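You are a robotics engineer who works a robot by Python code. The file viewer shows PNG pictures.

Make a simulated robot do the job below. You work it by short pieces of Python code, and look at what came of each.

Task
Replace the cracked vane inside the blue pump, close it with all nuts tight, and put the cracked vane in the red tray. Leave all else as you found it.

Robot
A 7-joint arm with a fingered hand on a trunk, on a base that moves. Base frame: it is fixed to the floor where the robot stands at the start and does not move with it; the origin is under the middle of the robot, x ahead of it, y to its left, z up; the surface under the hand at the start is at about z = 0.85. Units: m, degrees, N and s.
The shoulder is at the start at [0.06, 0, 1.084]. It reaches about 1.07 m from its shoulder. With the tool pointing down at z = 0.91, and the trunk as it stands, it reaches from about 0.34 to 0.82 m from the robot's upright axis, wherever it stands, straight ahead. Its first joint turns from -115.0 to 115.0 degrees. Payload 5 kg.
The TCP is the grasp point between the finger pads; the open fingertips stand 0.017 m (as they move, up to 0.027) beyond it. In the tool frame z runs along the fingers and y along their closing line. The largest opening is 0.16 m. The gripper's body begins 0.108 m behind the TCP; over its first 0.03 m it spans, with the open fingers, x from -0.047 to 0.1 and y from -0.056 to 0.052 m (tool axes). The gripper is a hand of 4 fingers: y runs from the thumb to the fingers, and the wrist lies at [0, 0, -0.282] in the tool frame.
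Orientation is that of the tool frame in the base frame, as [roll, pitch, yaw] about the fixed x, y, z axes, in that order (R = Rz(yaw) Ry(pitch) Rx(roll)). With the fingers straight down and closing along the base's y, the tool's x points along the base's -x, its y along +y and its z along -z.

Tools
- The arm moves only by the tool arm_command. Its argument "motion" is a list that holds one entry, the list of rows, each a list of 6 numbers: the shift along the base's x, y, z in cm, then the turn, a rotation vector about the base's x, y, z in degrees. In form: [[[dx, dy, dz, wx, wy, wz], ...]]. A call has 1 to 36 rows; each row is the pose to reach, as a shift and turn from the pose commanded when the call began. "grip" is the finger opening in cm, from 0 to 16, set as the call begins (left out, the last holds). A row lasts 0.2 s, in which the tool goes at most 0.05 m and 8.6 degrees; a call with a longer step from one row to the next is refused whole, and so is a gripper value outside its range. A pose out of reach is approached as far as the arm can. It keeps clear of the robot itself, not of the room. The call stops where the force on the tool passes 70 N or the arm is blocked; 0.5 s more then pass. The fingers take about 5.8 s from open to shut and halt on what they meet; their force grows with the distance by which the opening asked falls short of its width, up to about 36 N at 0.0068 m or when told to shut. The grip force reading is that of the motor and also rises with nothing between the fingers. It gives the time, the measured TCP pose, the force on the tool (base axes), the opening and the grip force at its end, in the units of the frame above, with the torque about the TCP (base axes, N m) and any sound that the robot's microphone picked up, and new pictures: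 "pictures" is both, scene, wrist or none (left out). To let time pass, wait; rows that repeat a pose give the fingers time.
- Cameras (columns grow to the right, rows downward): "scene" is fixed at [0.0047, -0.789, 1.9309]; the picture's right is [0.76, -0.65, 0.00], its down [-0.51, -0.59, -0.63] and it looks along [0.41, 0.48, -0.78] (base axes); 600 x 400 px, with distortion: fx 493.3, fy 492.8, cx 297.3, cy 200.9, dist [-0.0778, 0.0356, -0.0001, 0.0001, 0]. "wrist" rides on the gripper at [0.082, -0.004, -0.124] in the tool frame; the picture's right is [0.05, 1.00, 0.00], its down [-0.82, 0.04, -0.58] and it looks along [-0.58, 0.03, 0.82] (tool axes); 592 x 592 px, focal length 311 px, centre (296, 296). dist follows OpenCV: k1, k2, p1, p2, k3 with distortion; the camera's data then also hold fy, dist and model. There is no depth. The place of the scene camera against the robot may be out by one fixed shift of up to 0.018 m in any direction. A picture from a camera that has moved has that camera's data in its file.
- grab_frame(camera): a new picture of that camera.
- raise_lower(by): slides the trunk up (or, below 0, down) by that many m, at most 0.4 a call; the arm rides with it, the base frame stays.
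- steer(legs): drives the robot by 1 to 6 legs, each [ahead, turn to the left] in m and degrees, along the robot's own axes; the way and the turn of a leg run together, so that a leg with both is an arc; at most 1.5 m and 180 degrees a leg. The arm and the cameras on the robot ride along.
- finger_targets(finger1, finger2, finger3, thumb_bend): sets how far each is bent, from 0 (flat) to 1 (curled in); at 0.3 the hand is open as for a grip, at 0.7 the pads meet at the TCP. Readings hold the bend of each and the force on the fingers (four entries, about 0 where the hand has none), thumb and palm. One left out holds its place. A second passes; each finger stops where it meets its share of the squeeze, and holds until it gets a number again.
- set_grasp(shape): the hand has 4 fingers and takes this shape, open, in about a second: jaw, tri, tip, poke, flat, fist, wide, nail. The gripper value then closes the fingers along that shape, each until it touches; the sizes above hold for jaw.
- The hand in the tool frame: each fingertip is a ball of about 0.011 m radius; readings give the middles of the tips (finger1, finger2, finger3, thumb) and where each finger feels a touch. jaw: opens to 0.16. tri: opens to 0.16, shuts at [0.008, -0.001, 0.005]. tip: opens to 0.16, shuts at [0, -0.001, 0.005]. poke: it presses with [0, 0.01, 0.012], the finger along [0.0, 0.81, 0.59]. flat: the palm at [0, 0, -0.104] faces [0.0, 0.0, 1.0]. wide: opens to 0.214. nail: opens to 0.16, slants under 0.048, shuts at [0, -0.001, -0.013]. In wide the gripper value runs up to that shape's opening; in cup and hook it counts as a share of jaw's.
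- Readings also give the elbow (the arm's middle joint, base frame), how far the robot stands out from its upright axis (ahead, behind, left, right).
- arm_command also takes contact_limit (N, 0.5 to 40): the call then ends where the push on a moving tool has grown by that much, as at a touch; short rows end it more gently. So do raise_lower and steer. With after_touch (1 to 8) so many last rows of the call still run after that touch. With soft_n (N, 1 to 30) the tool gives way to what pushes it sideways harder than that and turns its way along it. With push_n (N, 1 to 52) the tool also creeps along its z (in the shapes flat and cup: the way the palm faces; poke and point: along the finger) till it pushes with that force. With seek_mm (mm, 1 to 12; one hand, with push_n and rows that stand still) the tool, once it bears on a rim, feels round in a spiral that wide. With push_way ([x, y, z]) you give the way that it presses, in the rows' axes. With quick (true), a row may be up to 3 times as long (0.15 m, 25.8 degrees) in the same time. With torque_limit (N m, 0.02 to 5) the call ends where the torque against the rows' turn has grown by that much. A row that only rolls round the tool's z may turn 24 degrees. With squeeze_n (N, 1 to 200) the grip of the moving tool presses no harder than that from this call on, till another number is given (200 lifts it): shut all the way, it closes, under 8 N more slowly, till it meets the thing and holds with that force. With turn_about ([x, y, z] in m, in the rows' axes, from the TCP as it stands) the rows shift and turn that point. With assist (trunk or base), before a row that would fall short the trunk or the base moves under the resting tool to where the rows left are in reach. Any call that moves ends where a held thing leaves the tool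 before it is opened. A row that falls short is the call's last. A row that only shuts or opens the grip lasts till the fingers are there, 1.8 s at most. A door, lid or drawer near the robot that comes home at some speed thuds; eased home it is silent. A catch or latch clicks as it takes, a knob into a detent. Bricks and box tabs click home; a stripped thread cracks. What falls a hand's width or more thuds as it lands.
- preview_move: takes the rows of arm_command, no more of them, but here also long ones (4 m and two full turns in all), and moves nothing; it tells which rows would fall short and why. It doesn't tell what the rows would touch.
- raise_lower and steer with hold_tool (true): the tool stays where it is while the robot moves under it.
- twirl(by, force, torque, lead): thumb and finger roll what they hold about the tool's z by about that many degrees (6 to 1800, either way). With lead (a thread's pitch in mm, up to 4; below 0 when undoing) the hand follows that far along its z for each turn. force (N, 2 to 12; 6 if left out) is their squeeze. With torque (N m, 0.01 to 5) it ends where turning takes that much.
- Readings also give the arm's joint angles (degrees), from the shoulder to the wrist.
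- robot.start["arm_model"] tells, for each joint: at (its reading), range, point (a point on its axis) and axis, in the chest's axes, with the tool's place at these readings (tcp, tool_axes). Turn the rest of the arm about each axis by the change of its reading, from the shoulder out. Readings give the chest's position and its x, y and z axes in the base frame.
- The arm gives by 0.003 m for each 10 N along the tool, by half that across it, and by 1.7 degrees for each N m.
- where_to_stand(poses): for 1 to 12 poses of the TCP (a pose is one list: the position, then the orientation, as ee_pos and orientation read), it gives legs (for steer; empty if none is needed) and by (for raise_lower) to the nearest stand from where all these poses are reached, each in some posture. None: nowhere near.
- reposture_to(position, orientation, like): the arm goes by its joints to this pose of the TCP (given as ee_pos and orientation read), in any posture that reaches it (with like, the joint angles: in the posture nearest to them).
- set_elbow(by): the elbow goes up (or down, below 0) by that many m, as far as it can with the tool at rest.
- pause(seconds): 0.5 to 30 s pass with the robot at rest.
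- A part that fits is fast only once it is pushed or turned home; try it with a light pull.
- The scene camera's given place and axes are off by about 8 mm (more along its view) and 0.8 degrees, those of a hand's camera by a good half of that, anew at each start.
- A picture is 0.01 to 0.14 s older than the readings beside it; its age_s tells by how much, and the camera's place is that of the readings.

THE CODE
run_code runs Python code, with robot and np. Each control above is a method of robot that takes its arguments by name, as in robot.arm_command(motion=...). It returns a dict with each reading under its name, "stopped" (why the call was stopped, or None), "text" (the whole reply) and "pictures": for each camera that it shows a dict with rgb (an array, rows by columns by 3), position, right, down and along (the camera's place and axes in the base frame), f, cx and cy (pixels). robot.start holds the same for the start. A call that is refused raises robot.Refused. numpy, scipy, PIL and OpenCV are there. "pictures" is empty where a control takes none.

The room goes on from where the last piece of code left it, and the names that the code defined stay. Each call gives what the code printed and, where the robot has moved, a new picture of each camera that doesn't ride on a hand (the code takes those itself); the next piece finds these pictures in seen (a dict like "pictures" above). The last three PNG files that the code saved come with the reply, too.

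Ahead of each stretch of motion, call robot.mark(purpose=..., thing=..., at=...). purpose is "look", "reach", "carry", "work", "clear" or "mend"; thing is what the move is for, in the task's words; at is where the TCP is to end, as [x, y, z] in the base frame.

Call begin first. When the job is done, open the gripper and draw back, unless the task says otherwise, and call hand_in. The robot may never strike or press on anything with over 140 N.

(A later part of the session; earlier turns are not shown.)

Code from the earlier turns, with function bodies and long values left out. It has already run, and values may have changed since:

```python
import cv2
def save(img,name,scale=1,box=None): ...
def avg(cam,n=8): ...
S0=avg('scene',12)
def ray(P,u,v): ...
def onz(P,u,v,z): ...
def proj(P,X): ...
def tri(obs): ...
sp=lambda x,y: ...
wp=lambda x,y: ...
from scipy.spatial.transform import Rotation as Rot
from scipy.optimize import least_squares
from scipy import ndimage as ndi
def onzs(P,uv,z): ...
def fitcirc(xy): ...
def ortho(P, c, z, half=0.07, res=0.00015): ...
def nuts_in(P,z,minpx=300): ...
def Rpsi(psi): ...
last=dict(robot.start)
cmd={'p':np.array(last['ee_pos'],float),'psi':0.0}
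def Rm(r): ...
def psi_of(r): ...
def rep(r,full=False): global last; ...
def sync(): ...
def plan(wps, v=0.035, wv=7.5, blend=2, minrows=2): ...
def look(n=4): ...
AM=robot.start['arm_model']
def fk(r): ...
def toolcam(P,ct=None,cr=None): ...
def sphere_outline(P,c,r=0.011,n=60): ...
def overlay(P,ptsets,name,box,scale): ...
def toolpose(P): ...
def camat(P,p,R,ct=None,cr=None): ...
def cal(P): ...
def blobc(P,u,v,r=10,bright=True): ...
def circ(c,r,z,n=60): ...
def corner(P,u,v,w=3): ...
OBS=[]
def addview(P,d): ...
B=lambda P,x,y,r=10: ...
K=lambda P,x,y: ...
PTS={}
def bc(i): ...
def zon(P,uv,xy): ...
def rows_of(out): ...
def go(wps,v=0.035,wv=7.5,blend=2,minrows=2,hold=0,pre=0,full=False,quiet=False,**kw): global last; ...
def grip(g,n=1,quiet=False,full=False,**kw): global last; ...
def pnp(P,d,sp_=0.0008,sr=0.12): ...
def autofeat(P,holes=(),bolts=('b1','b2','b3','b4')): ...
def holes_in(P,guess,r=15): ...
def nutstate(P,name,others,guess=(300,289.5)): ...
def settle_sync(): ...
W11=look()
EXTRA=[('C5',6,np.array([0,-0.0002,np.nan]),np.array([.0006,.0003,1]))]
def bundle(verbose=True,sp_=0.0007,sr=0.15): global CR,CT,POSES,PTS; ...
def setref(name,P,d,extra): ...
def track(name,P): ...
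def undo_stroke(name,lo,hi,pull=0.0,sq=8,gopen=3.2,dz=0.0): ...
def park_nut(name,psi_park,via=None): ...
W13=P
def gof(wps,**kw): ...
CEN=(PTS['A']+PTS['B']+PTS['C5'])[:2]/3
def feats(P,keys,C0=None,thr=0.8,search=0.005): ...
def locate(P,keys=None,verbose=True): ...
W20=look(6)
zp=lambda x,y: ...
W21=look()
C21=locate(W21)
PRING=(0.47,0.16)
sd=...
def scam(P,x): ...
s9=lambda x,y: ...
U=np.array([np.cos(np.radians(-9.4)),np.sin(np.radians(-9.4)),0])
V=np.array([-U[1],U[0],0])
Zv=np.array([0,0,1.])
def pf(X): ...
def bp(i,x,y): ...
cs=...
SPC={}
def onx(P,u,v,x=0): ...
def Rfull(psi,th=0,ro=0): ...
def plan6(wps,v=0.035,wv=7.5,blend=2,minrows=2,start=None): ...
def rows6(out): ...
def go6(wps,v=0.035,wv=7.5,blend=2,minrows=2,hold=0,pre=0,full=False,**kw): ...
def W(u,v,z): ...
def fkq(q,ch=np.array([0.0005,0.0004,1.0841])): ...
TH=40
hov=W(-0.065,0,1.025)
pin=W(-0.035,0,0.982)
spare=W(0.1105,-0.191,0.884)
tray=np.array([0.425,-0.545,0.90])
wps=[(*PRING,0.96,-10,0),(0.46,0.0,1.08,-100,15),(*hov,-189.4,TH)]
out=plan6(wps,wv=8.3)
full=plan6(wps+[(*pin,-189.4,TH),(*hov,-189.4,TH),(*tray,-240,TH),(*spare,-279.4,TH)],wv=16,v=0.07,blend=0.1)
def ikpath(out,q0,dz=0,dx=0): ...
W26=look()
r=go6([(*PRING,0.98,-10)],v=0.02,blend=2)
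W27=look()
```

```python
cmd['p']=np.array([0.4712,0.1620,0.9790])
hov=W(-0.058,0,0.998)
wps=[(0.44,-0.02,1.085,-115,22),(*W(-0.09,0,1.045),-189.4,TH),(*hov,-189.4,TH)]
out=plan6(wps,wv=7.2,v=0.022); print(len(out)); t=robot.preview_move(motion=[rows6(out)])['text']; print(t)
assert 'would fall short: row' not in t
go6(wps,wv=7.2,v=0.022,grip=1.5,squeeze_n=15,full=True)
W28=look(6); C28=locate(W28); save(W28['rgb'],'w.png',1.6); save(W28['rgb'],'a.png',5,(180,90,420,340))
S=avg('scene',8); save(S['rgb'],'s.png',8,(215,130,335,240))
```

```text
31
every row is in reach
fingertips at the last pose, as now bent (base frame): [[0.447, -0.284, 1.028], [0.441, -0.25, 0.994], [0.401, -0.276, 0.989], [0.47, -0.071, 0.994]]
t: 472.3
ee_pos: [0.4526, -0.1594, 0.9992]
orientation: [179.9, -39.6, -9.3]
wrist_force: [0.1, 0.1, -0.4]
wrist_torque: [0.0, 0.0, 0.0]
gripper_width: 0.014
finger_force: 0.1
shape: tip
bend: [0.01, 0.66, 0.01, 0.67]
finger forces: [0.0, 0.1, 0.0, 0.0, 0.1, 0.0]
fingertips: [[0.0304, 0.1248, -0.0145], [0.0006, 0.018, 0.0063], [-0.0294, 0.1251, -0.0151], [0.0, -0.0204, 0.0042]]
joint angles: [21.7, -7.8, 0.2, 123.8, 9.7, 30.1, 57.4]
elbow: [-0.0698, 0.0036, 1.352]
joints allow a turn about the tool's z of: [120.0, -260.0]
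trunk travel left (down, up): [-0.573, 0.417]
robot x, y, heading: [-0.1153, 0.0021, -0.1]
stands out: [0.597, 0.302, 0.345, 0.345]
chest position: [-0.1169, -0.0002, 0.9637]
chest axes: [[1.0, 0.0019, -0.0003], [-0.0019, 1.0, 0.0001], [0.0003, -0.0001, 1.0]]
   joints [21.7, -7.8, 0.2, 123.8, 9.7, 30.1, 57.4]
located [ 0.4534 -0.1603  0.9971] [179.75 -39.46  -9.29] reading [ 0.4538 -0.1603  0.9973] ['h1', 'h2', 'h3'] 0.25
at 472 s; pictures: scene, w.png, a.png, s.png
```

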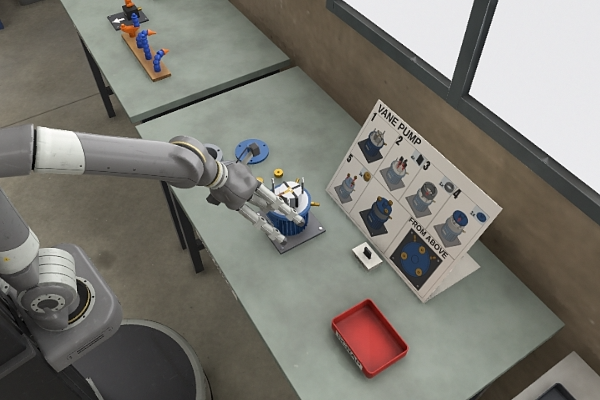

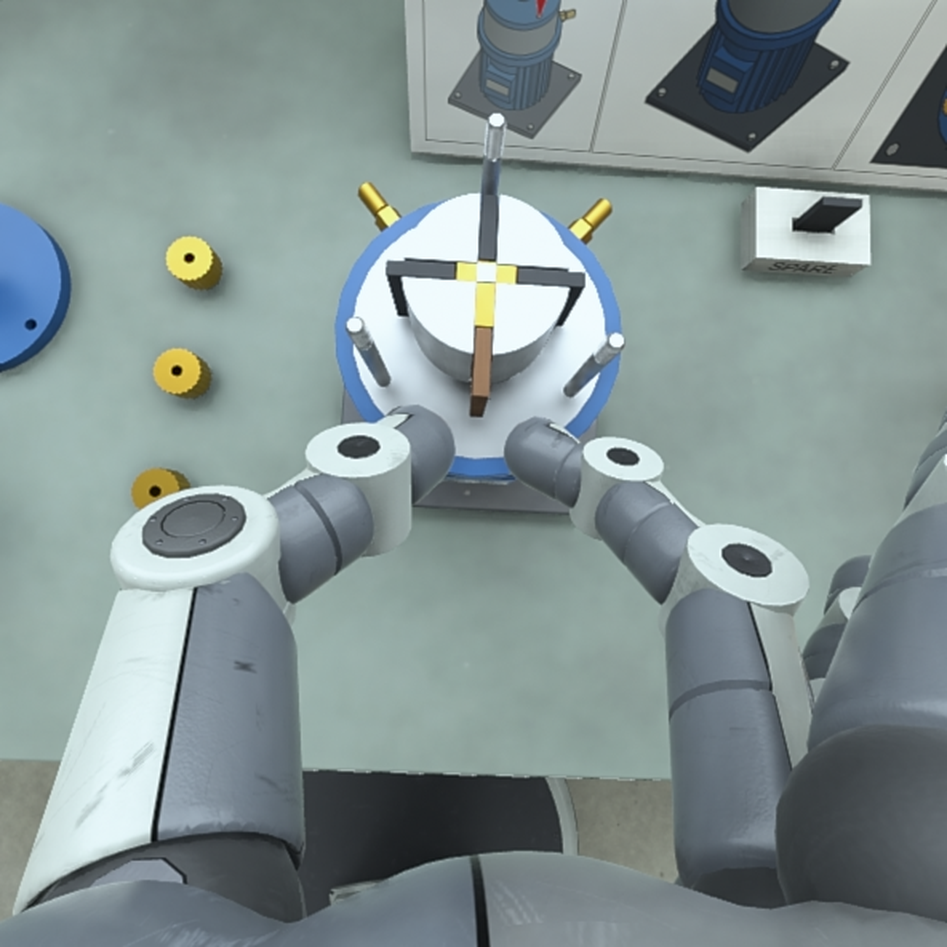

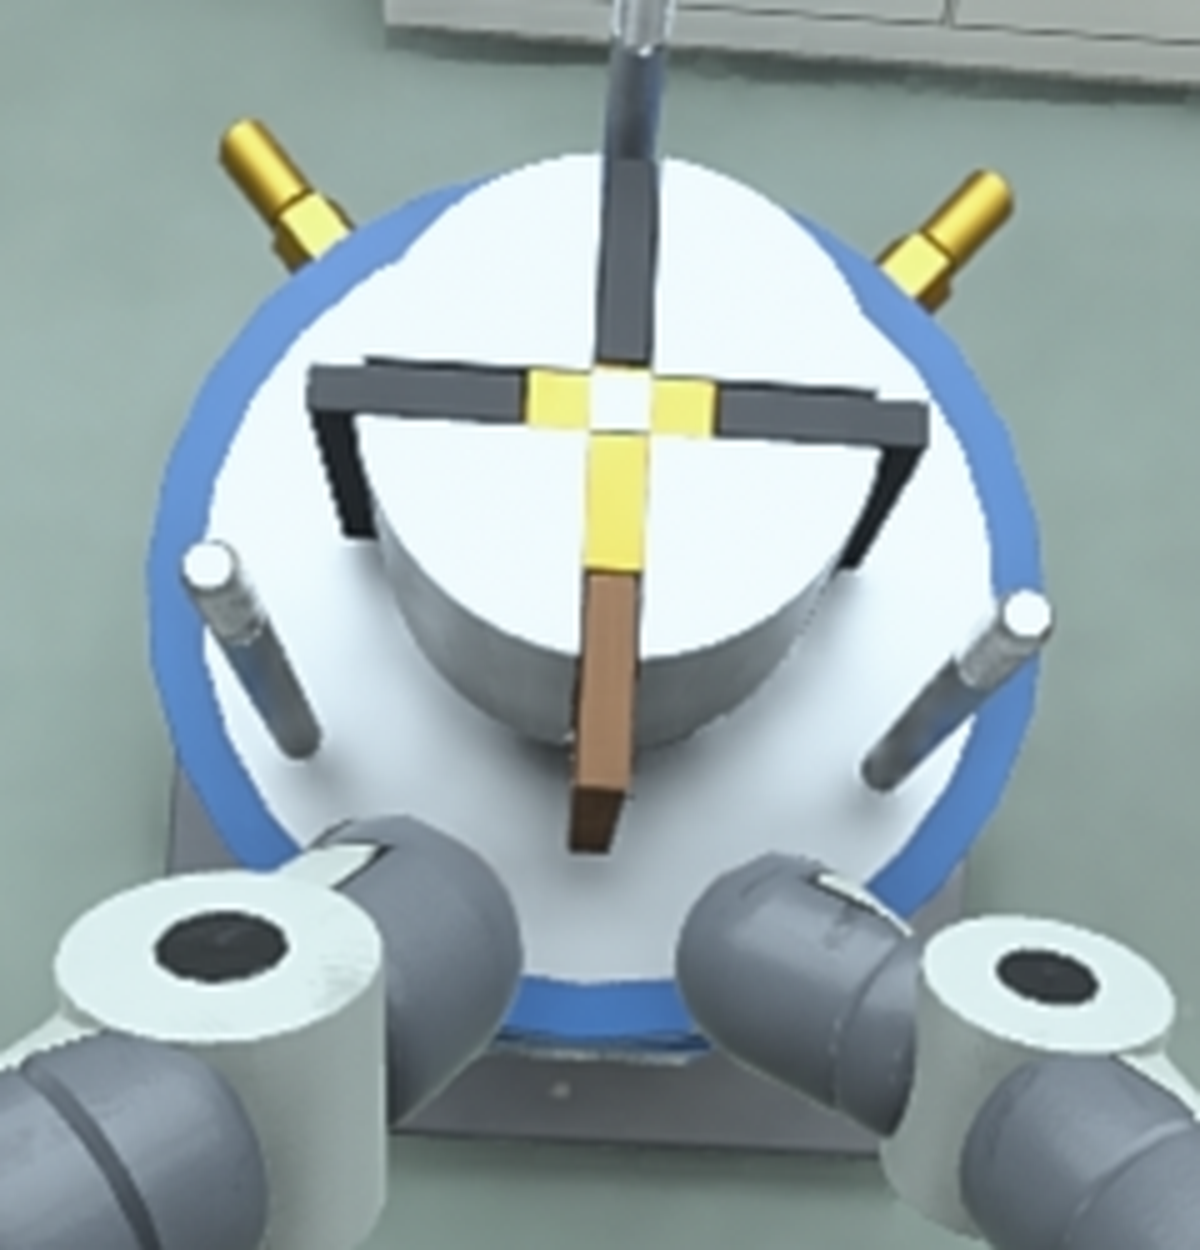

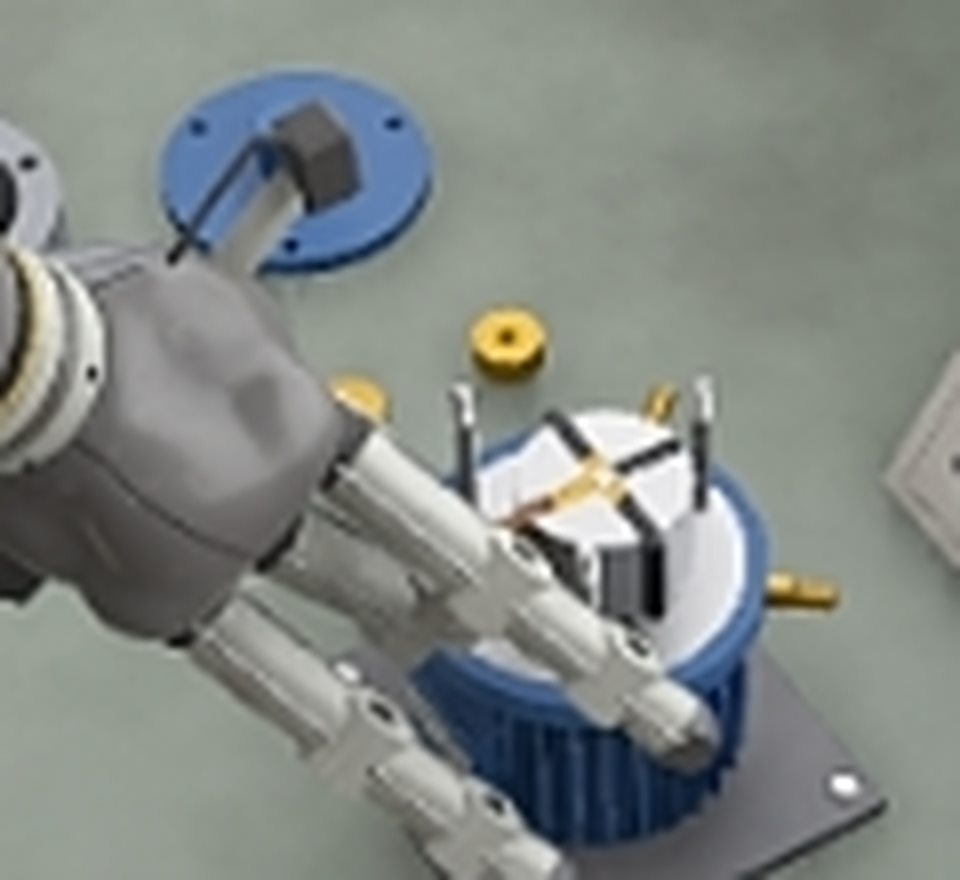

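```python
z5=lambda x,y:np.array((180+x/5-.5,90+y/5-.5))
def brass(P,guess):
    # centroids of the brass spacers
    im=cv2.resize(P['rgb'],None,fx=4,fy=4,interpolation=cv2.INTER_CUBIC).astype(float); out=[]
    for u,v in guess:
        a,b=int(round((u+.5)*4-.5)),int(round((v+.5)*4-.5)); c=im[b-4:b+5,a-4:a+5].reshape(-1,3).mean(0)
        m=((im[...,1]-im[...,2])>(c[1]-c[2])*.5)&(im[...,1]>c[1]*.7); L,n=ndi.label(m); yy,xx=np.nonzero(L==L[b,a]); out.append([(xx.mean()+.5)/4-.5,(yy.mean()+.5)/4-.5])
    return np.array(out)
y28=brass(W28,[z5(558,398),z5(683,404),z5(615,503)]); y20=brass(W20,[zp(620,812),zp(496,806),zp(564,712)])
z3=lambda x,y:np.array((100+x/3-.5,120+y/3-.5)); y21=brass(W21,[z3(634,556),z3(549,553),z3(595,497)])
i20=[i for i,o in enumerate(OBS) if o[0] is W20][0]; OBS[i20][1].update(yp=y20[0],ym=y20[1],yo=y20[2])
d=dict(C21['d']); d.update(yp=y21[0],ym=y21[1],yo=y21[2],sA=z3(295,459),sB=z3(906,484),sC=z3(579,815)); addview(W21,d)
addview(W28,dict(yp=y28[0],ym=y28[1],yo=y28[2],sB=z5(208,565),sA=z5(1027,613),sC=np.array(wp(497,121)),h3=K(W28,756,187),h1=K(W28,756,258),h2=K(W28,871,265),pBL=np.array(wp(411,151))))
for i,p in ((0,(407,414)),(1,(524,433)),(8,(774,221)),(5,(641,385)),(11,(827,260))): OBS[i][1]['pBL']=np.array(wp(*p))
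EXTRA[:]=[EXTRA[0]]
bundle(); C28=bc(len(OBS)-1); print(C28['tp'],C28['tR'].as_euler('xyz',degrees=True),cmd)
CEN=(PTS['A']+PTS['B']+PTS['C5'])[:2]/3; print(CEN,pf(C28['tp']))
for k in ('yp','ym','yo','sA','sB','sC'): print(k,pf(PTS[k]))
ZT=np.mean([PTS[k][2] for k in('yp','ym','yo')])
for n,p,z in [('in L',(585,574),ZT),('in R',(637,576),ZT),('out L',(574,786),ZT),('out R',(628,789),ZT),('bot L',(569,851),ZT-.0355),('bot R',(611,853),ZT-.0355),('brass L',(584,568),ZT),('brass R',(643,571),ZT),('rotor',(650,657),ZT)]: print(n,pf(onz(C28,*z5(*p),z)))
```

```text
handeye [-1.557  -2.0906  1.7479  0.4458  0.2225 -0.5761] sd [0.4517 0.303  1.5148 0.0674 0.1095 0.1801] rms 0.7061759547144878 max 10.07005005390073
pose corr rms [0.6679 0.751  0.5299 0.0695 0.0713 0.261 ]
A [ 0.4825 -0.2029  1.0117] [0.35 0.32 1.24]
B [ 0.4946 -0.1297  1.0115] [0.32 0.35 1.24]
C [ 0.5517 -0.1768  1.0118] [0.61 0.32 1.57]
C5 [ 0.552 -0.177  1.014] [0.36 0.3  1.27]
b1 [ 0.4416 -0.2232  0.8607] [0.52 0.52 1.5 ]
b2 [ 0.4621 -0.0974  0.8613] [0.48 0.53 1.55]
b3 [ 0.5777 -0.1164  0.8636] [0.7  0.49 2.32]
b4 [ 0.5559 -0.2422  0.8684] [ 2.85  0.83 11.5 ]
c1 [ 0.43   -0.2315  0.8582] [0.58 0.64 1.78]
c2 [ 0.4539 -0.0856  0.858 ] [0.53 0.6  1.58]
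c3 [ 0.5897 -0.1082  0.8582] [0.6  0.49 1.65]
c4 [ 0.566  -0.2541  0.8578] [0.57 0.57 1.91]
h1 [ 0.5696 -0.3467  0.865 ] [0.8  1.12 1.71]
h2 [ 0.5585 -0.4155  0.865 ] [0.99 1.58 1.77]
h3 [ 0.6131 -0.3538  0.8651] [0.99 1.21 1.76]
pBL [ 0.6599 -0.1502  0.8566] [1.16 0.58 1.97]
sA [ 0.4829 -0.2028  1.0057] [0.51 0.46 1.54]
sB [ 0.4944 -0.1296  1.0063] [0.33 0.34 1.23]
sC [ 0.5521 -0.1766  1.0058] [0.35 0.29 1.21]
ym [ 0.5362 -0.1807  0.9416] [1.37 0.45 2.64]
yo [ 0.5062 -0.169   0.9837] [0.68 0.29 1.73]
yp [ 0.5178 -0.1642  0.9842] [0.72 0.28 1.67]
[ 0.4538 -0.1599  0.9975] [179.8047 -39.6308  -9.3662] {'p': array([ 0.4524, -0.1604,  0.998 ]), 'psi': np.float64(-189.4), 'tilt': None, 'th': np.float64(40.0), 'ro': np.float64(0.0)}
[ 0.5097 -0.1699] [-0.0567  0.0007  0.9975]
yp [0.0071 0.0069 0.9842]
ym [ 0.0279 -0.0064  0.9416]
yo [-0.0035  0.0003  0.9837]
sA [-0.021  -0.0369  1.0057]
sB [-0.0216  0.0372  1.0063]
sC [0.043  0.0002 1.0058]
in L [-0.0061  0.0028  0.9698]
in R [-0.006  -0.0031  0.9698]
out L [-0.0308  0.0029  0.9698]
out R [-0.0308 -0.0032  0.9698]
bot L [-0.0311  0.0023  0.9343]
bot R [-0.0311 -0.0034  0.9343]
brass L [-0.0054  0.003   0.9698]
brass R [-0.0053 -0.0038  0.9698]
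rotor [-0.0154 -0.005   0.9698]
at 472 s; pictures: none, as the robot has not moved
```

```python
def brass(P,guess):
    im=cv2.resize(P['rgb'],None,fx=4,fy=4,interpolation=cv2.INTER_CUBIC).astype(float); out=[]
    for u,v in guess:
        a,b=int(round((u+.5)*4-.5)),int(round((v+.5)*4-.5)); c=im[b-4:b+5,a-4:a+5].reshape(-1,3).mean(0)
        m=((im[...,1]-im[...,2])>(c[1]-c[2])*.5)&(im[...,1]>c[1]*.7); m=cv2.morphologyEx(m.astype(np.uint8),cv2.MORPH_OPEN,cv2.getStructuringElement(cv2.MORPH_ELLIPSE,(21,21)))
        L,n=ndi.label(m); yy,xx=np.nonzero(L==L[b,a]); out.append([(xx.mean()+.5)/4-.5,(yy.mean()+.5)/4-.5] if L[b,a] else [np.nan]*2)
    return np.array(out)
y28=brass(W28,[z5(558,398),z5(683,404),z5(615,503)]); y20=brass(W20,[zp(620,812),zp(496,806),zp(564,712)]); y21=brass(W21,[z3(634,556),z3(549,553),z3(595,497)])
for i,y in ((i20,y20),(len(OBS)-2,y21),(len(OBS)-1,y28)): OBS[i][1].update(yp=y[0],ym=y[1],yo=y[2])
for k in('yp','ym','yo'): PTS.pop(k)
bundle(); i28=len(OBS)-1; C28=bc(i28); print(C28['tp'],C28['tR'].as_euler('xyz',degrees=True),cmd)
print(pf(C28['tp']))
for k in ('yp','ym','yo','sA','sB','sC'): print(k,pf(PTS[k]))
ZT=np.mean([PTS[k][2] for k in('yp','ym','yo')])
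for n,p,z in [('in L',(585,574),ZT),('in R',(637,576),ZT),('out L',(574,786),ZT),('out R',(628,789),ZT),('bot L',(569,851),ZT-.0355),('bot R',(611,853),ZT-.0355),('brass L',(584,568),ZT),('brass R',(643,571),ZT),('rotor',(650,657),ZT)]: print(n,pf(onz(C28,*z5(*p),z)))
```

```text
handeye [-1.604  -2.0999  1.8481  0.4585  0.2306 -0.588 ] sd [0.4515 0.3025 1.5163 0.0672 0.1094 0.18  ] rms 0.24735268709882802 max 1.3994639379781404
pose corr rms [0.6649 0.7475 0.5364 0.0692 0.0734 0.2611]
A [ 0.4825 -0.2029  1.0117] [0.35 0.32 1.24]
B [ 0.4945 -0.1298  1.0114] [0.32 0.35 1.24]
C [ 0.5518 -0.1768  1.0117] [0.61 0.32 1.57]
C5 [ 0.552  -0.177   1.0139] [0.36 0.3  1.27]
b1 [ 0.4416 -0.2233  0.8605] [0.52 0.52 1.5 ]
b2 [ 0.4621 -0.0973  0.8611] [0.48 0.53 1.55]
b3 [ 0.5777 -0.1163  0.8634] [0.7  0.49 2.32]
b4 [ 0.5559 -0.2422  0.8684] [ 2.85  0.84 11.5 ]
c1 [ 0.43   -0.2315  0.858 ] [0.59 0.64 1.78]
c2 [ 0.4538 -0.0855  0.8578] [0.53 0.6  1.59]
c3 [ 0.5897 -0.1081  0.858 ] [0.6  0.49 1.65]
c4 [ 0.5661 -0.2541  0.8577] [0.57 0.57 1.91]
h1 [ 0.5696 -0.3467  0.8649] [0.8  1.12 1.71]
h2 [ 0.5586 -0.4156  0.8648] [0.99 1.58 1.77]
h3 [ 0.6131 -0.3537  0.865 ] [0.99 1.21 1.76]
pBL [ 0.6599 -0.1502  0.8566] [1.16 0.57 1.97]
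sA [ 0.483  -0.2028  1.0056] [0.51 0.46 1.54]
sB [ 0.4944 -0.1297  1.0062] [0.33 0.34 1.23]
sC [ 0.5521 -0.1766  1.0057] [0.35 0.29 1.21]
ym [ 0.5159 -0.1772  0.9838] [0.72 0.31 1.69]
yo [ 0.5063 -0.169   0.9835] [0.69 0.29 1.74]
yp [ 0.5178 -0.1642  0.9841] [0.72 0.28 1.67]
[ 0.4539 -0.16    0.9974] [179.8086 -39.6372  -9.3906] {'p': array([ 0.4524, -0.1604,  0.998 ]), 'psi': np.float64(-189.4), 'tilt': None, 'th': np.float64(40.0), 'ro': np.float64(0.0)}
[-0.0567  0.0006  0.9974]
yp [0.0071 0.0069 0.9841]
ym [ 0.0074 -0.0063  0.9838]
yo [-0.0035  0.0003  0.9835]
sA [-0.021  -0.0369  1.0056]
sB [-0.0216  0.0372  1.0062]
sC [0.0429 0.0003 1.0057]
in L [-0.0115  0.0031  0.9838]
in R [-0.0114 -0.0023  0.9838]
out L [-0.0341  0.0032  0.9838]
out R [-0.0341 -0.0024  0.9838]
bot L [-0.0338  0.0026  0.9483]
bot R [-0.0338 -0.0027  0.9483]
brass L [-0.0109  0.0033  0.9838]
brass R [-0.0108 -0.003   0.9838]
rotor [-0.02   -0.0041  0.9838]
at 472 s; pictures: none, as the robot has not moved
```

```python
cmd['p']=W(-0.0571,0.0004,0.9976)
pin=W(-0.0344,0.0003,0.9808)
r=go6([(*pin,-189.4,TH)],v=0.003,blend=2,contact_limit=2.5,full=True)
def locate2(P,extra=None,keys=('yp','ym','yo'),verbose=True):
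    C=cal(P); d=feats(P,['h1','h2','h3','sA','sB','sC','pBL','b1','b2','c1','c2'])
    for k,q in zip(keys,brass(P,proj(C,np.array([PTS[k] for k in keys])))):
        if np.isfinite(q[0]) and np.linalg.norm(q-proj(C,PTS[k])[0])<6: d[k]=q
    d.update(extra or {}); C=pnp(P,d,sr=0.2)
    while C['err']>1.0 and len(d)>3:
        k=max(d,key=lambda k:np.linalg.norm(proj(C,PTS[k])[0]-d[k])); del d[k]; C=pnp(P,d,sr=0.2)
    C['d']=d
    if verbose: print('located',pf(C['tp']),C['tR'].as_euler('xyz',degrees=True).round(2),'reading',pf(toolpose(P)[0]),'cmd',pf(cmd['p']),list(d),round(C['err'],2))
    return C
W29=look(6); C29=locate2(W29)
print([pf(C29['tp']+C29['tR'].apply(t)) for t in ([0,.018,.006],[0,-.020,.004])])
overlay(C29,[proj(C29,C29['tp']+C29['tR'].apply([[0,y,.005] for y in np.linspace(-.02,.018,20)]))],'a.png',(180,130,420,360),5)
```

```text
t: 475.0
ee_pos: [0.4749, -0.1632, 0.982]
orientation: [179.9, -39.7, -9.4]
wrist_force: [-0.6, -0.6, -0.3]
wrist_torque: [0.01, 0.03, -0.02]
gripper_width: 0.014
finger_force: 0.1
shape: tip
bend: [0.01, 0.66, 0.01, 0.67]
finger forces: [0.0, 0.1, 0.1, 0.1, 0.0, 0.0]
fingertips: [[0.0304, 0.1248, -0.0145], [0.0006, 0.018, 0.0063], [-0.0294, 0.1251, -0.0151], [0.0, -0.0204, 0.0042]]
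joint angles: [21.2, -3.7, 0.4, 122.3, 11.3, 26.9, 57.7]
elbow: [-0.0423, -0.0048, 1.3514]
joints allow a turn about the tool's z of: [120.0, -230.0]
trunk travel left (down, up): [-0.573, 0.417]
robot x, y, heading: [-0.1153, 0.0021, -0.1]
stands out: [0.619, 0.302, 0.345, 0.345]
chest position: [-0.1171, -0.0001, 0.9637]
chest axes: [[1.0, 0.0019, 0.0], [-0.0019, 1.0, 0.0], [0.0, 0.0, 1.0]]
   joints [21.2, -3.7, 0.4, 122.3, 11.3, 26.9, 57.7]
located [-0.0347  0.0008  0.9808] [179.77 -39.63  -9.37] reading [-0.0351  0.0008  0.9807] cmd [-0.0344  0.0003  0.9808] ['h1', 'h2', 'h3', 'sA', 'sC', 'pBL', 'yp', 'ym', 'yo'] 0.29
[array([-0.0309, -0.0172,  0.9762]), array([-0.0321,  0.0208,  0.9776])]
at 475 s; pictures: scene, a.png
```

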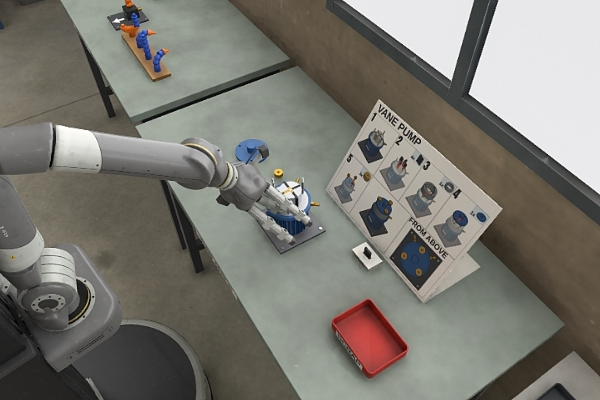

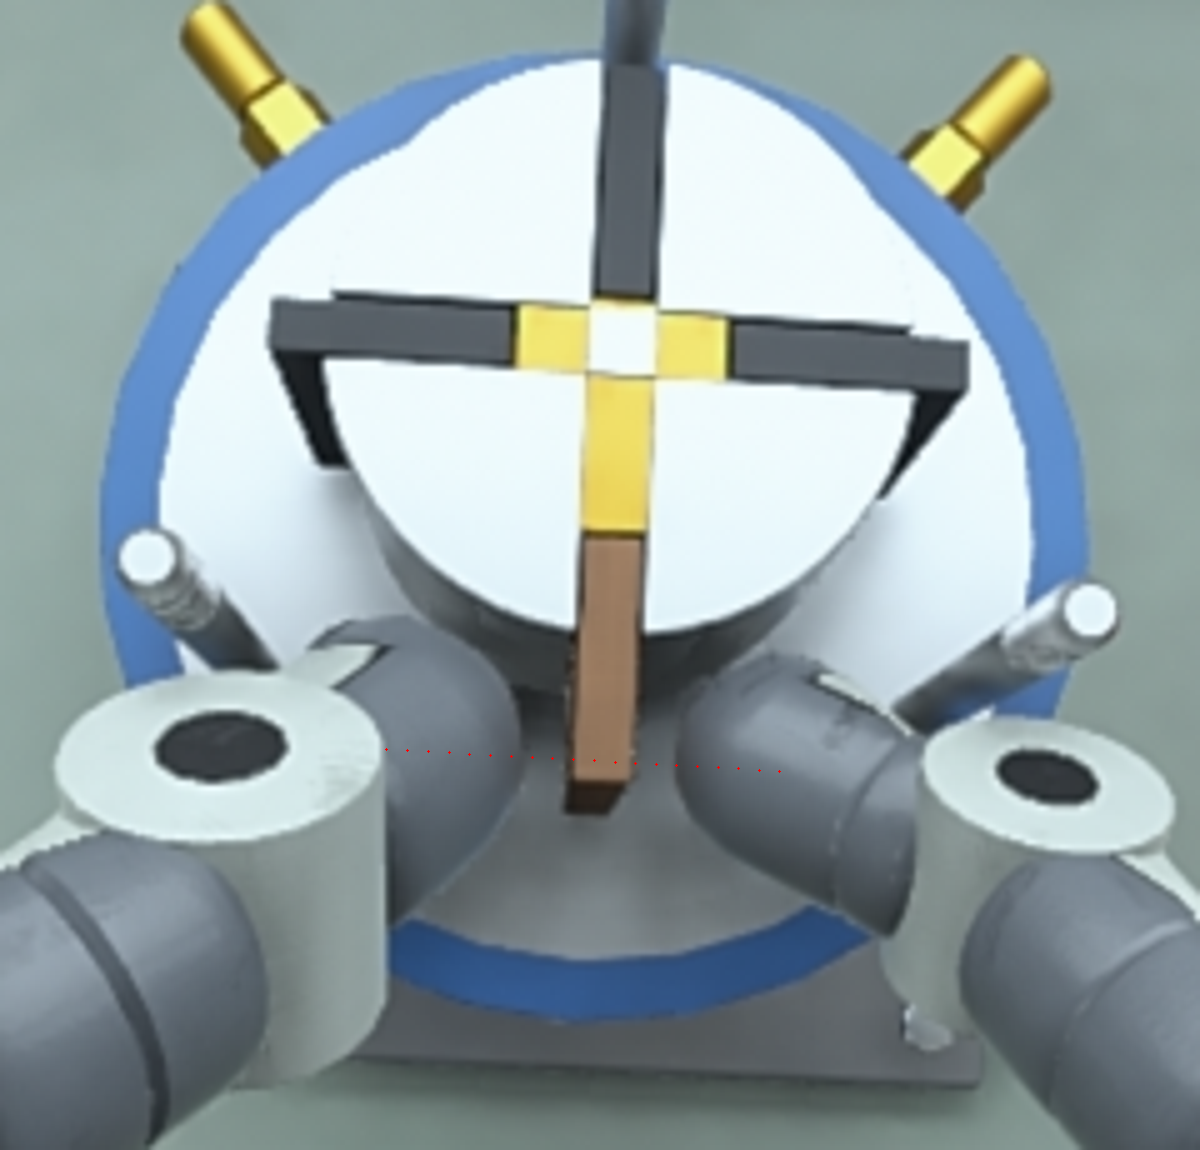

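```python
g=grip(0,n=2,squeeze_n=15,full=True)
W30=look(6); C30=locate2(W30)
overlay(C30,[proj(C30,C30['tp']+C30['tR'].apply([t for t in g.get('touch',[]) if t is not None]))],'a.png',(220,170,380,330),7)
```

```text
t: 476.7
ee_pos: [0.4744, -0.1634, 0.9817]
orientation: [179.9, -39.6, -9.5]
wrist_force: [-3.1, -1.0, -0.5]
mean force: [-1.14, -0.56, 0.09]
wrist_torque: [0.01, 0.04, -0.04]
gripper_width: 0.0018
finger_force: 8.0
shape: tip
bend: [0.17, 0.69, 0.18, 0.7]
finger forces: [0.1, 7.7, 0.1, 0.1, 5.8, 0.0]
fingertips: [[0.03, 0.1056, -0.0013], [-0.0002, 0.0121, 0.0066], [-0.0299, 0.1062, -0.001], [0.0004, -0.0127, 0.0044]]
touch: [-, [0.001, 0.0044, 0.0088], -, [0.0009, -0.002, 0.005]]
joint angles: [21.2, -3.7, 0.4, 122.4, 11.2, 26.9, 57.9]
elbow: [-0.0423, -0.0048, 1.3514]
joints allow a turn about the tool's z of: [120.0, -230.0]
trunk travel left (down, up): [-0.573, 0.417]
robot x, y, heading: [-0.1153, 0.0021, -0.1]
stands out: [0.617, 0.302, 0.345, 0.345]
chest position: [-0.1171, -0.0001, 0.9637]
chest axes: [[1.0, 0.0019, 0.0001], [-0.0019, 1.0, 0.0], [-0.0001, 0.0, 1.0]]
located [-0.035   0.0006  0.9802] [179.76 -39.64  -9.44] reading [-0.0356  0.0006  0.9804] cmd [-0.0344  0.0003  0.9808] ['h1', 'h2', 'h3', 'sA', 'sC', 'pBL', 'yp', 'ym', 'yo'] 0.3
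at 477 s; pictures: scene, a.png
```

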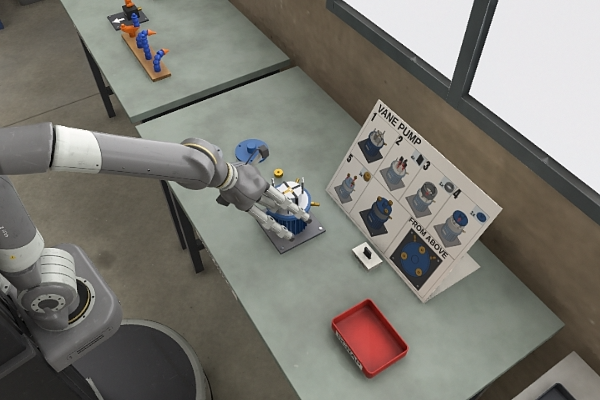

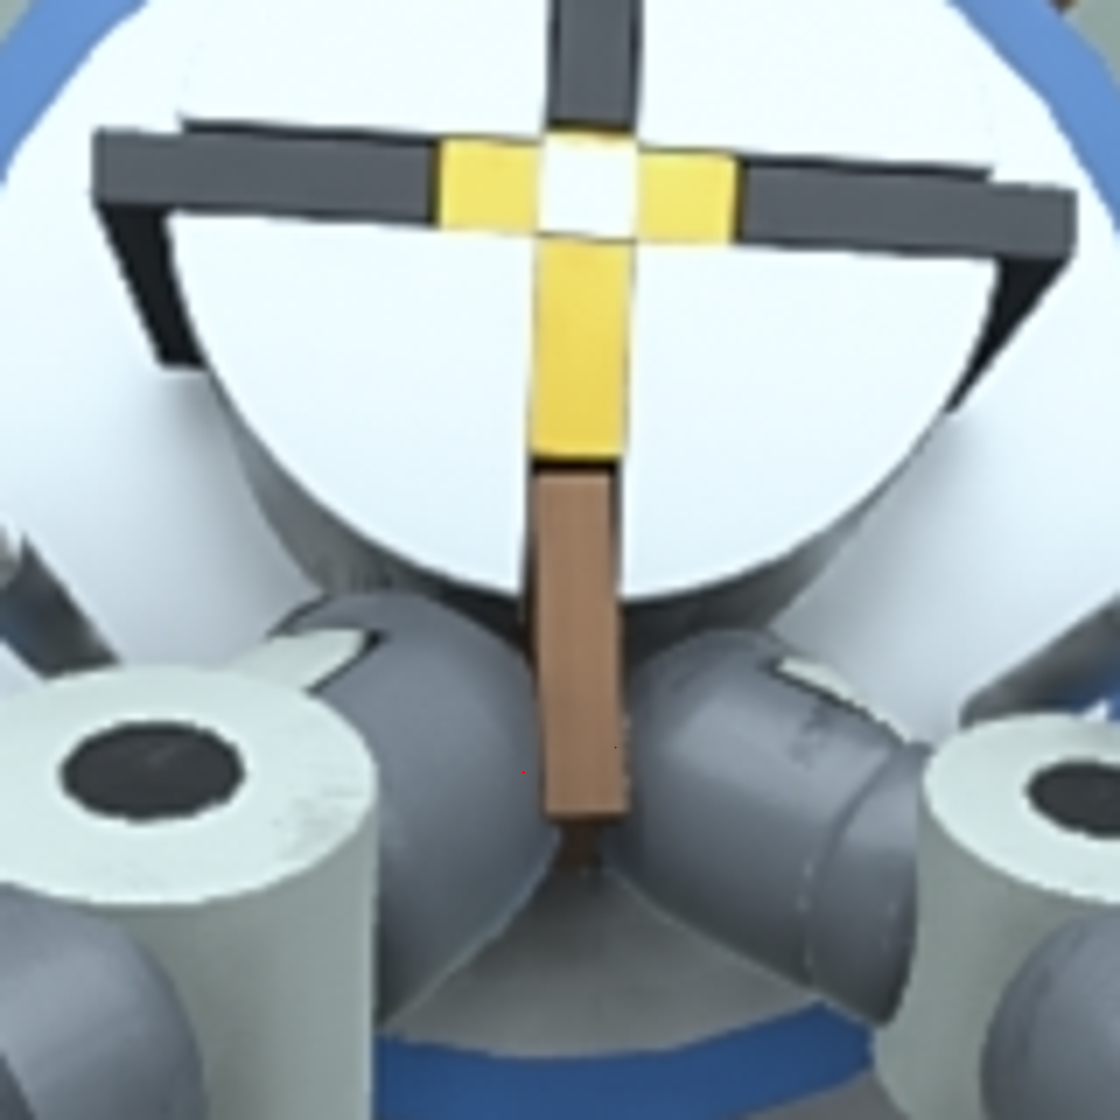

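```python
robot.mark(purpose='carry',thing='cracked vane',at=[0.425,-0.545,0.89])
r=go6([(*W(-0.048,0.0003,0.988),-189.4,TH)],v=0.0025,blend=2,full=True)
W31=look(6); C31=locate2(W31)
overlay(C31,[proj(C31,C31['tp']+C31['tR'].apply([t for t in r.get('touch',[[0,0,0]]) if t is not None]))],'a.png',(220,170,380,330),7)
S=avg('scene',8); save(S['rgb'],'s.png',12,(245,165,325,235))
```

```text
t: 478.7
ee_pos: [0.4612, -0.1619, 0.987]
orientation: [179.8, -39.7, -9.4]
wrist_force: [-0.4, 0.6, -0.3]
wrist_torque: [0.0, -0.01, 0.01]
gripper_width: 0.0016
finger_force: 7.0
shape: tip
bend: [0.24, 0.69, 0.26, 0.7]
finger forces: [0.0, 6.0, 0.0, 0.0, 6.0, 0.1]
fingertips: [[0.0296, 0.0982, 0.004], [-0.0002, 0.0121, 0.0066], [-0.0307, 0.0953, 0.0046], [0.0004, -0.0127, 0.0044]]
touch: [-, [-0.0001, 0.0044, 0.0063], -, [0.0002, -0.0015, 0.0048]]
joint angles: [21.3, -5.9, 0.1, 123.7, 11.0, 28.1, 57.2]
elbow: [-0.0568, -0.0036, 1.353]
joints allow a turn about the tool's z of: [120.0, -270.0]
trunk travel left (down, up): [-0.573, 0.417]
robot x, y, heading: [-0.1153, 0.0021, -0.1]
stands out: [0.605, 0.302, 0.345, 0.345]
chest position: [-0.1171, -0.0001, 0.9637]
chest axes: [[1.0, 0.0019, 0.0001], [-0.0019, 1.0, 0.0], [-0.0001, 0.0, 1.0]]
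   joints [21.3, -5.9, 0.1, 123.7, 11.0, 28.1, 57.2]
located [-0.0473  0.0006  0.9869] [179.75 -39.68  -9.33] reading [-0.0479  0.0007  0.9875] cmd [-0.048   0.0003  0.988 ] ['h1', 'h2', 'h3', 'sA', 'sC', 'pBL', 'yp', 'ym', 'yo'] 0.62
at 479 s; pictures: scene, a.png, s.png
```

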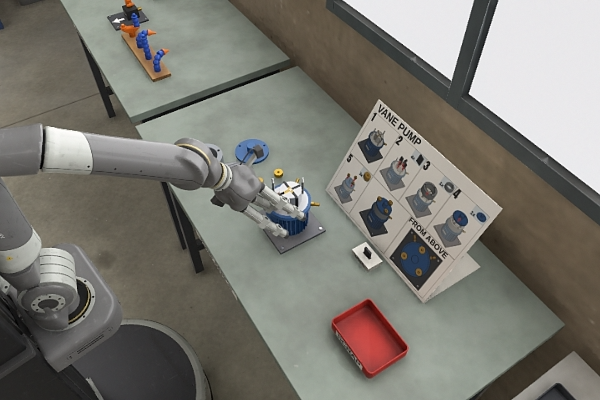

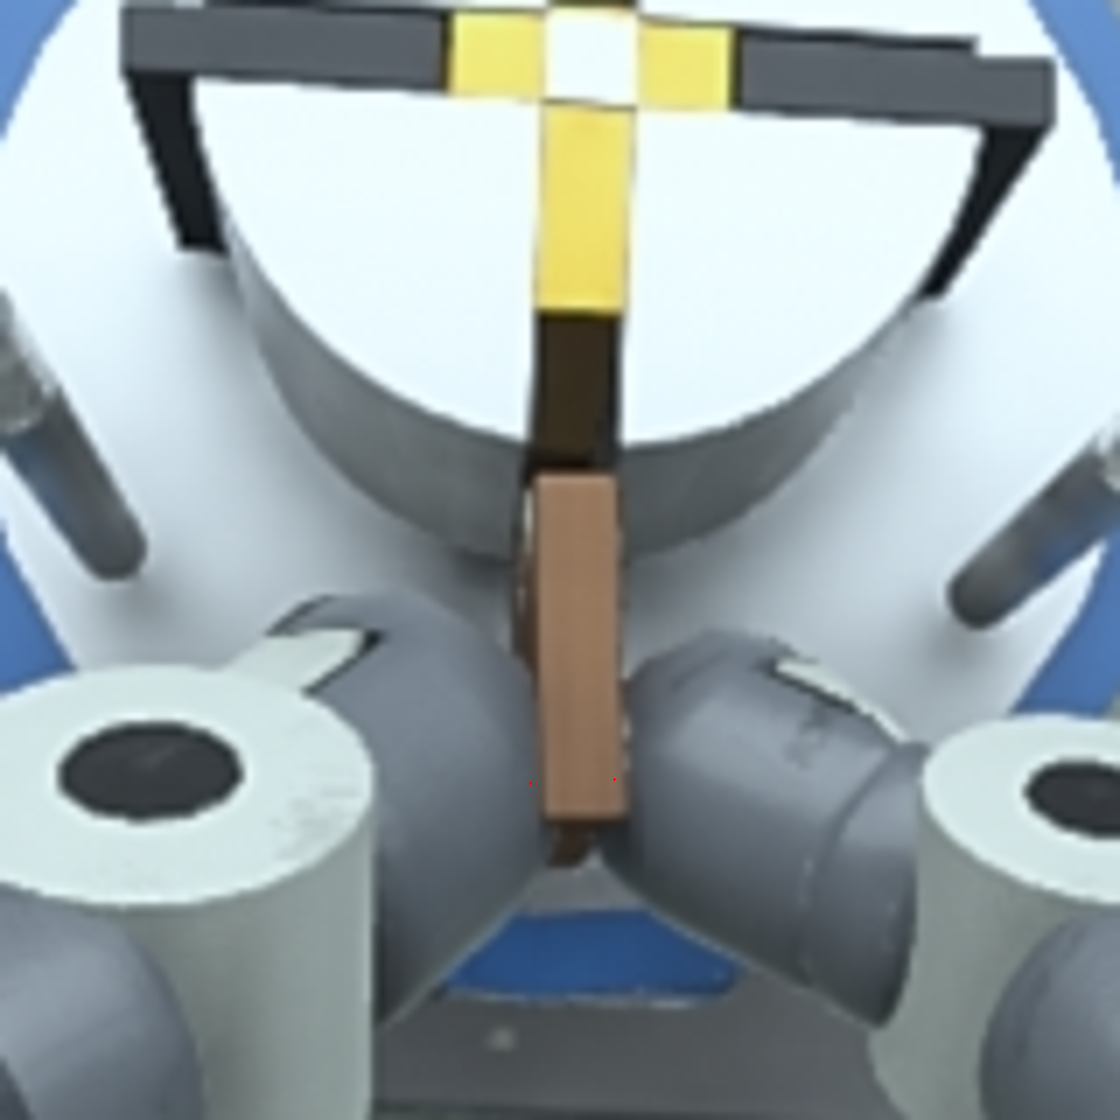

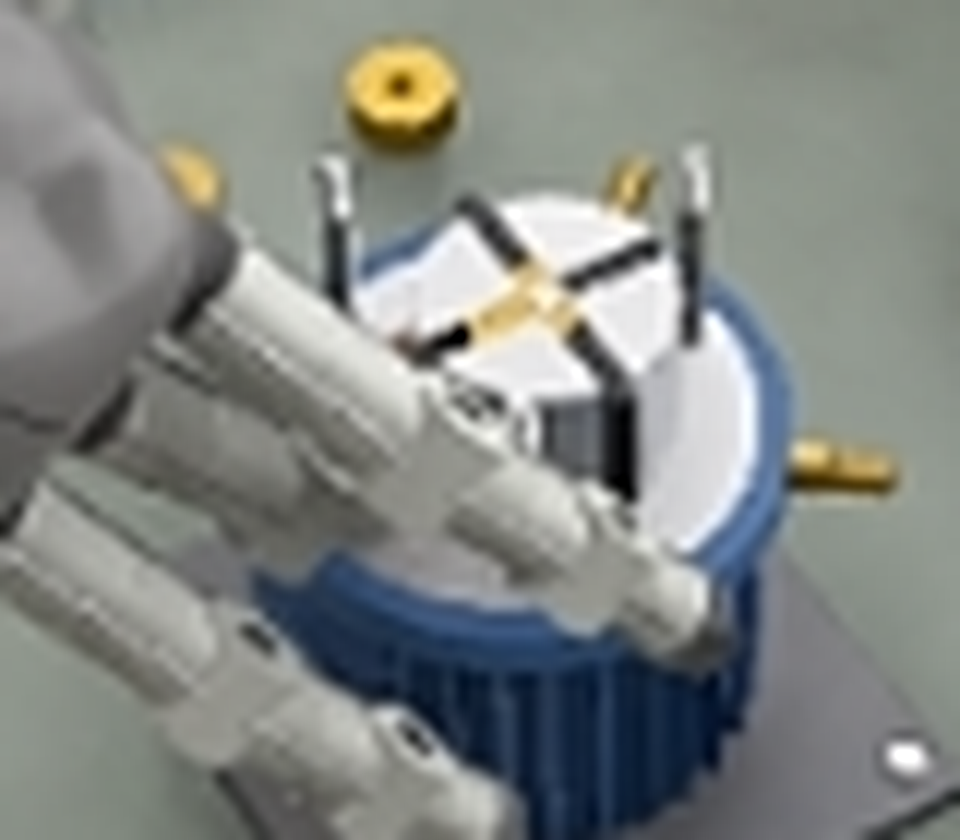

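```python
s=least_squares(lambda x:np.r_[x[:3]/12,x[3:]/0.8,((proj(scam(S0,x),np.array([PTS[k] for k in sd if k!='b4']))-np.array([sd[k] for k in sd if k!='b4']))/0.3).ravel()],np.zeros(6)); SX=s.x; SC=scam(S0,SX)
TR=[]
for a_,b_,c_ in [((331,321),(491,656),(305,632)),((368,298),(600,645),(439,652)),((409,348),(611,744),(402,742)),((369,378),(512,754),(288,726))]:
    X,e=tri([(SC,*a_),(bc(8),*wp(*b_)),(bc(11),*wp(*c_))]); TR.append(X); print(pf(X),e)
TRC=np.mean(TR,0); print(TRC,pf(TRC))
for k,v in cs.items():
    X,e=tri([bp(*o) for o in v]); SPC[k]=X; print(k,pf(X),e)
save(W28['rgb'],'a.png',10,(460,105,555,180)); save(W13['rgb'],'b.png',6,(165,360,290,475)); save(W11['rgb'],'c.png',6,(290,385,400,485))
wps=[(*W(-0.085,-0.01,1.03),-189.4,TH),(*W(-0.06,-0.22,1.06),-232,TH),(*TRC[:2],0.97,-279.4,TH),(*TRC[:2],0.90,-279.4,TH)]
out=plan6(wps,wv=6,v=0.022); print(len(out),robot.preview_move(motion=[rows6(out)])['text'])
for o in out[::3]:
    R=Rfull(*o[3:]); print(pf(o[:3]),'wrist',pf(o[:3]+R.apply([0,0,-.282])),'thumb',pf(o[:3]+R.apply([0,-.07,-.055])))
```

```text
[-0.0713 -0.3052  0.8742] [0.0013, 0.0104, 0.0101]
[ 0.0348 -0.3025  0.8744] [0.0015, 0.0076, 0.0067]
[ 0.0364 -0.4517  0.8834] [0.0009, 0.003, 0.0036]
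[-0.0742 -0.4587  0.8809] [0.003, 0.002, 0.0047]
[ 0.4294 -0.5412  0.8782] [-0.0186 -0.3795  0.8782]
near+y [ 0.1087 -0.1892  0.8858] [0.0001, 0.0005, 0.0007, 0.0005, 0.0003, 0.0007, 0.0004]
far+y [ 0.1128 -0.1889  0.8868] [0.0006, 0.0002, 0.0004, 0.0005, 0.0001, 0.0005, 0.0004]
near-y [ 0.1081 -0.2107  0.8871] [0.0001, 0.0002, 0.0006, 0.0002, 0.0003]
far-y [ 0.1128 -0.2113  0.887 ] [0.0003, 0.0001, 0.0002, 0.0002, 0.0004]
27 every row is in reach
fingertips at the last pose, as now bent (base frame): [[0.328, -0.551, 0.917], [0.416, -0.543, 0.896], [0.338, -0.506, 0.878], [0.44, -0.546, 0.897]]
[-0.0515 -0.0007  0.992 ] wrist [-0.2328 -0.0007  1.208 ] thumb [-0.0869  0.0693  1.0341]
[-0.0818 -0.0183  1.0289] wrist [-0.263  -0.0126  1.2449] thumb [-0.115   0.0527  1.071 ]
[-0.0769 -0.0783  1.0398] wrist [-0.2529 -0.0349  1.2558] thumb [-0.0944 -0.0019  1.0819]
[-0.0694 -0.1408  1.0487] wrist [-0.2316 -0.0598  1.2647] thumb [-0.0698 -0.0624  1.0908]
[-0.0619 -0.2033  1.0574] wrist [-0.2023 -0.0886  1.2734] thumb [-0.0451 -0.1267  1.0995]
[-0.0497 -0.2596  1.0377] wrist [-0.1553 -0.1123  1.2537] thumb [-0.0134 -0.1901  1.0798]
[-0.0357 -0.3136  1.0072] wrist [-0.0964 -0.1428  1.2232] thumb [ 0.0184 -0.2568  1.0493]
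[-0.0219 -0.3669  0.9762] wrist [-0.0337 -0.186   1.1923] thumb [ 0.0457 -0.327   1.0184]
[-0.0186 -0.3795  0.9205] wrist [-0.0186 -0.1982  1.1365] thumb [ 0.0514 -0.3441  0.9626]
at 479 s; pictures: scene, a.png, b.png, c.png
```

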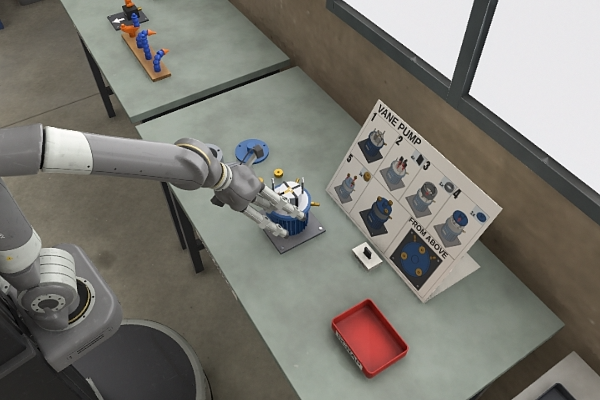

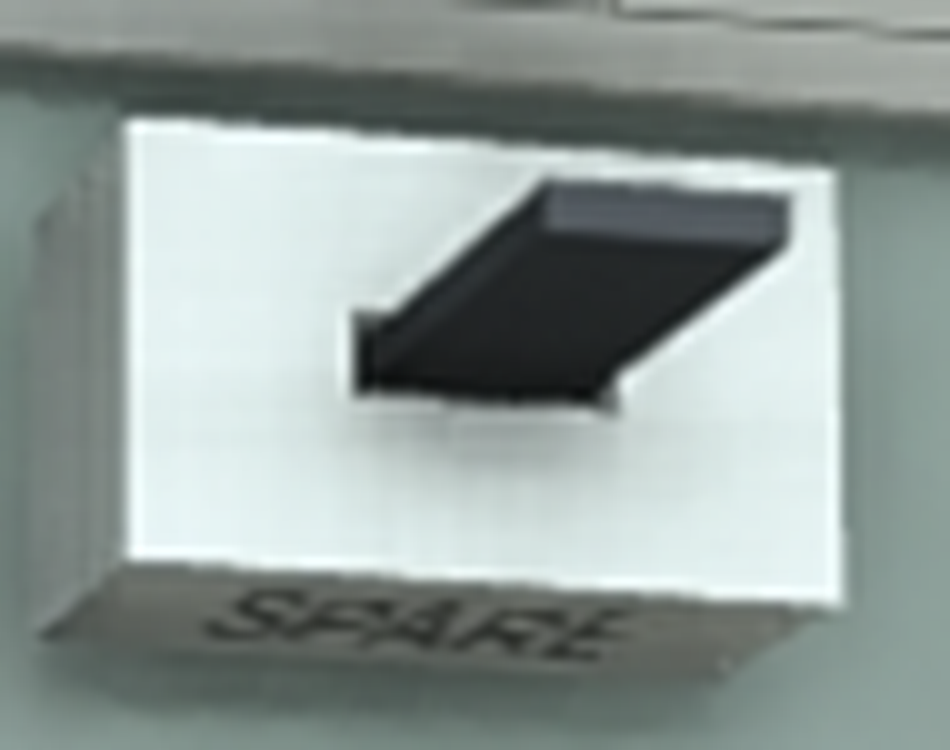

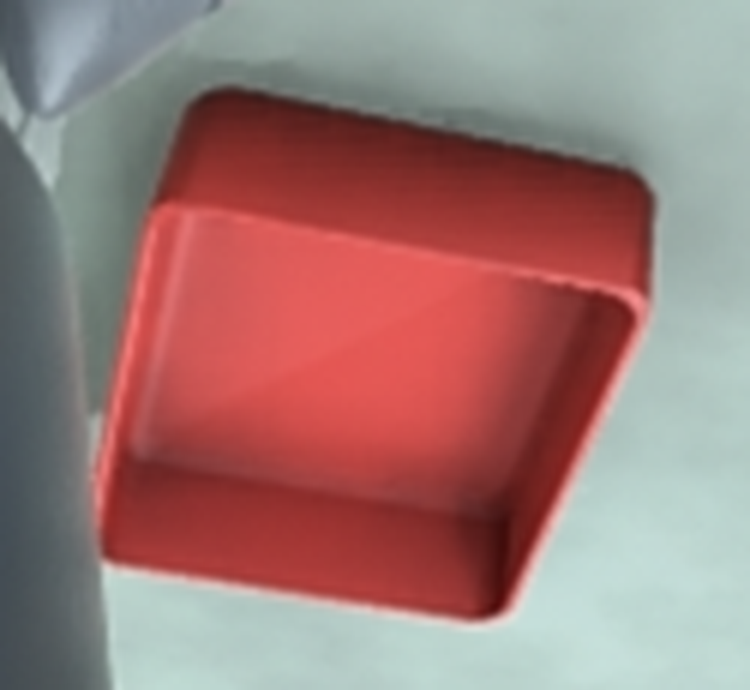

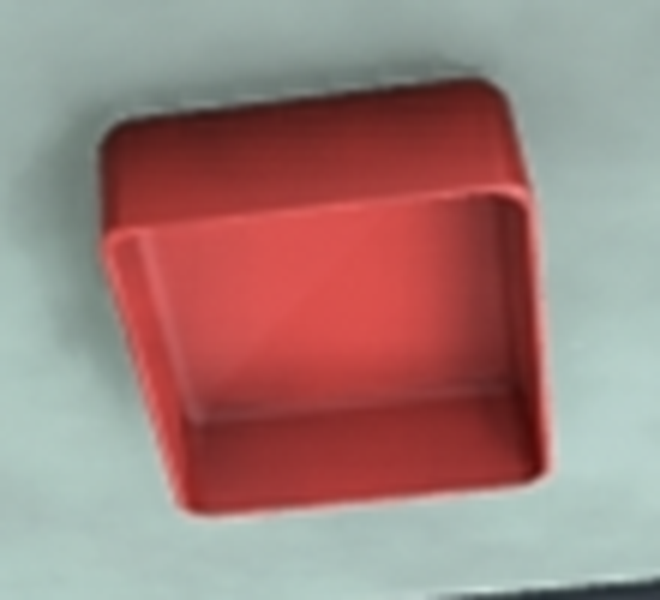

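```python
TR=[]
for a_,b_,c_ in [((331.5,321),(108,236),(155,206)),((368,298.5),(526,190),(643,298)),((408,348),(546,480),(503,616)),((369,377),(183,515),(98,560))]:
    X,e=tri([(SC,*a_),(bc(8),290+b_[0]/6-.5,385+b_[1]/6-.5),(bc(11),165+c_[0]/6-.5,360+c_[1]/6-.5)]); TR.append(X); print(pf(X),e)
TRC=np.mean(TR,0); print(TRC,pf(TRC))
tp_=TRC+0.012*V
wps=[(*W(-0.085,-0.01,1.03),-189.4,TH),(*W(-0.06,-0.22,1.05),-232,TH),(*tp_[:2],0.975,-279.4,TH),(*tp_[:2],0.925,-279.4,TH)]
r=go6(wps,wv=5.5,v=0.02,blend=3)
W32=look(6); save(W32['rgb'],'w.png',1.6)
S=avg('scene',8); save(S['rgb'],'s.png',6,(270,240,430,400))
```

```text
[-0.0721 -0.3093  0.8832] [0.0002, 0.0005, 0.0005]
[ 0.0324 -0.3071  0.8842] [0.0008, 0.0011, 0.0012]
[ 0.0338 -0.4506  0.8834] [0.0003, 0.0024, 0.0025]
[-0.0728 -0.457   0.8809] [0.0032, 0.0023, 0.0051]
[ 0.428  -0.5425  0.8829] [-0.0197 -0.381   0.8829]
t 484.9 pos [0.4297, -0.5318, 0.9257] ori [179.5, -39.9, -99.1] F [0.1, -1.1, -0.2] T [0.0, 0.01, -0.03] w 0.0027 ff [0.1, 5.8, 0.0, 0.0, 5.7, 0.1] tips [-0.0002, 0.0121, 0.0066] [0.0004, -0.0127, 0.0044] stop None {}
   joints [32.6, 34.2, -2.7, 79.2, -60.5, 65.7, 158.1]
at 485 s; pictures: scene, w.png, s.png
```

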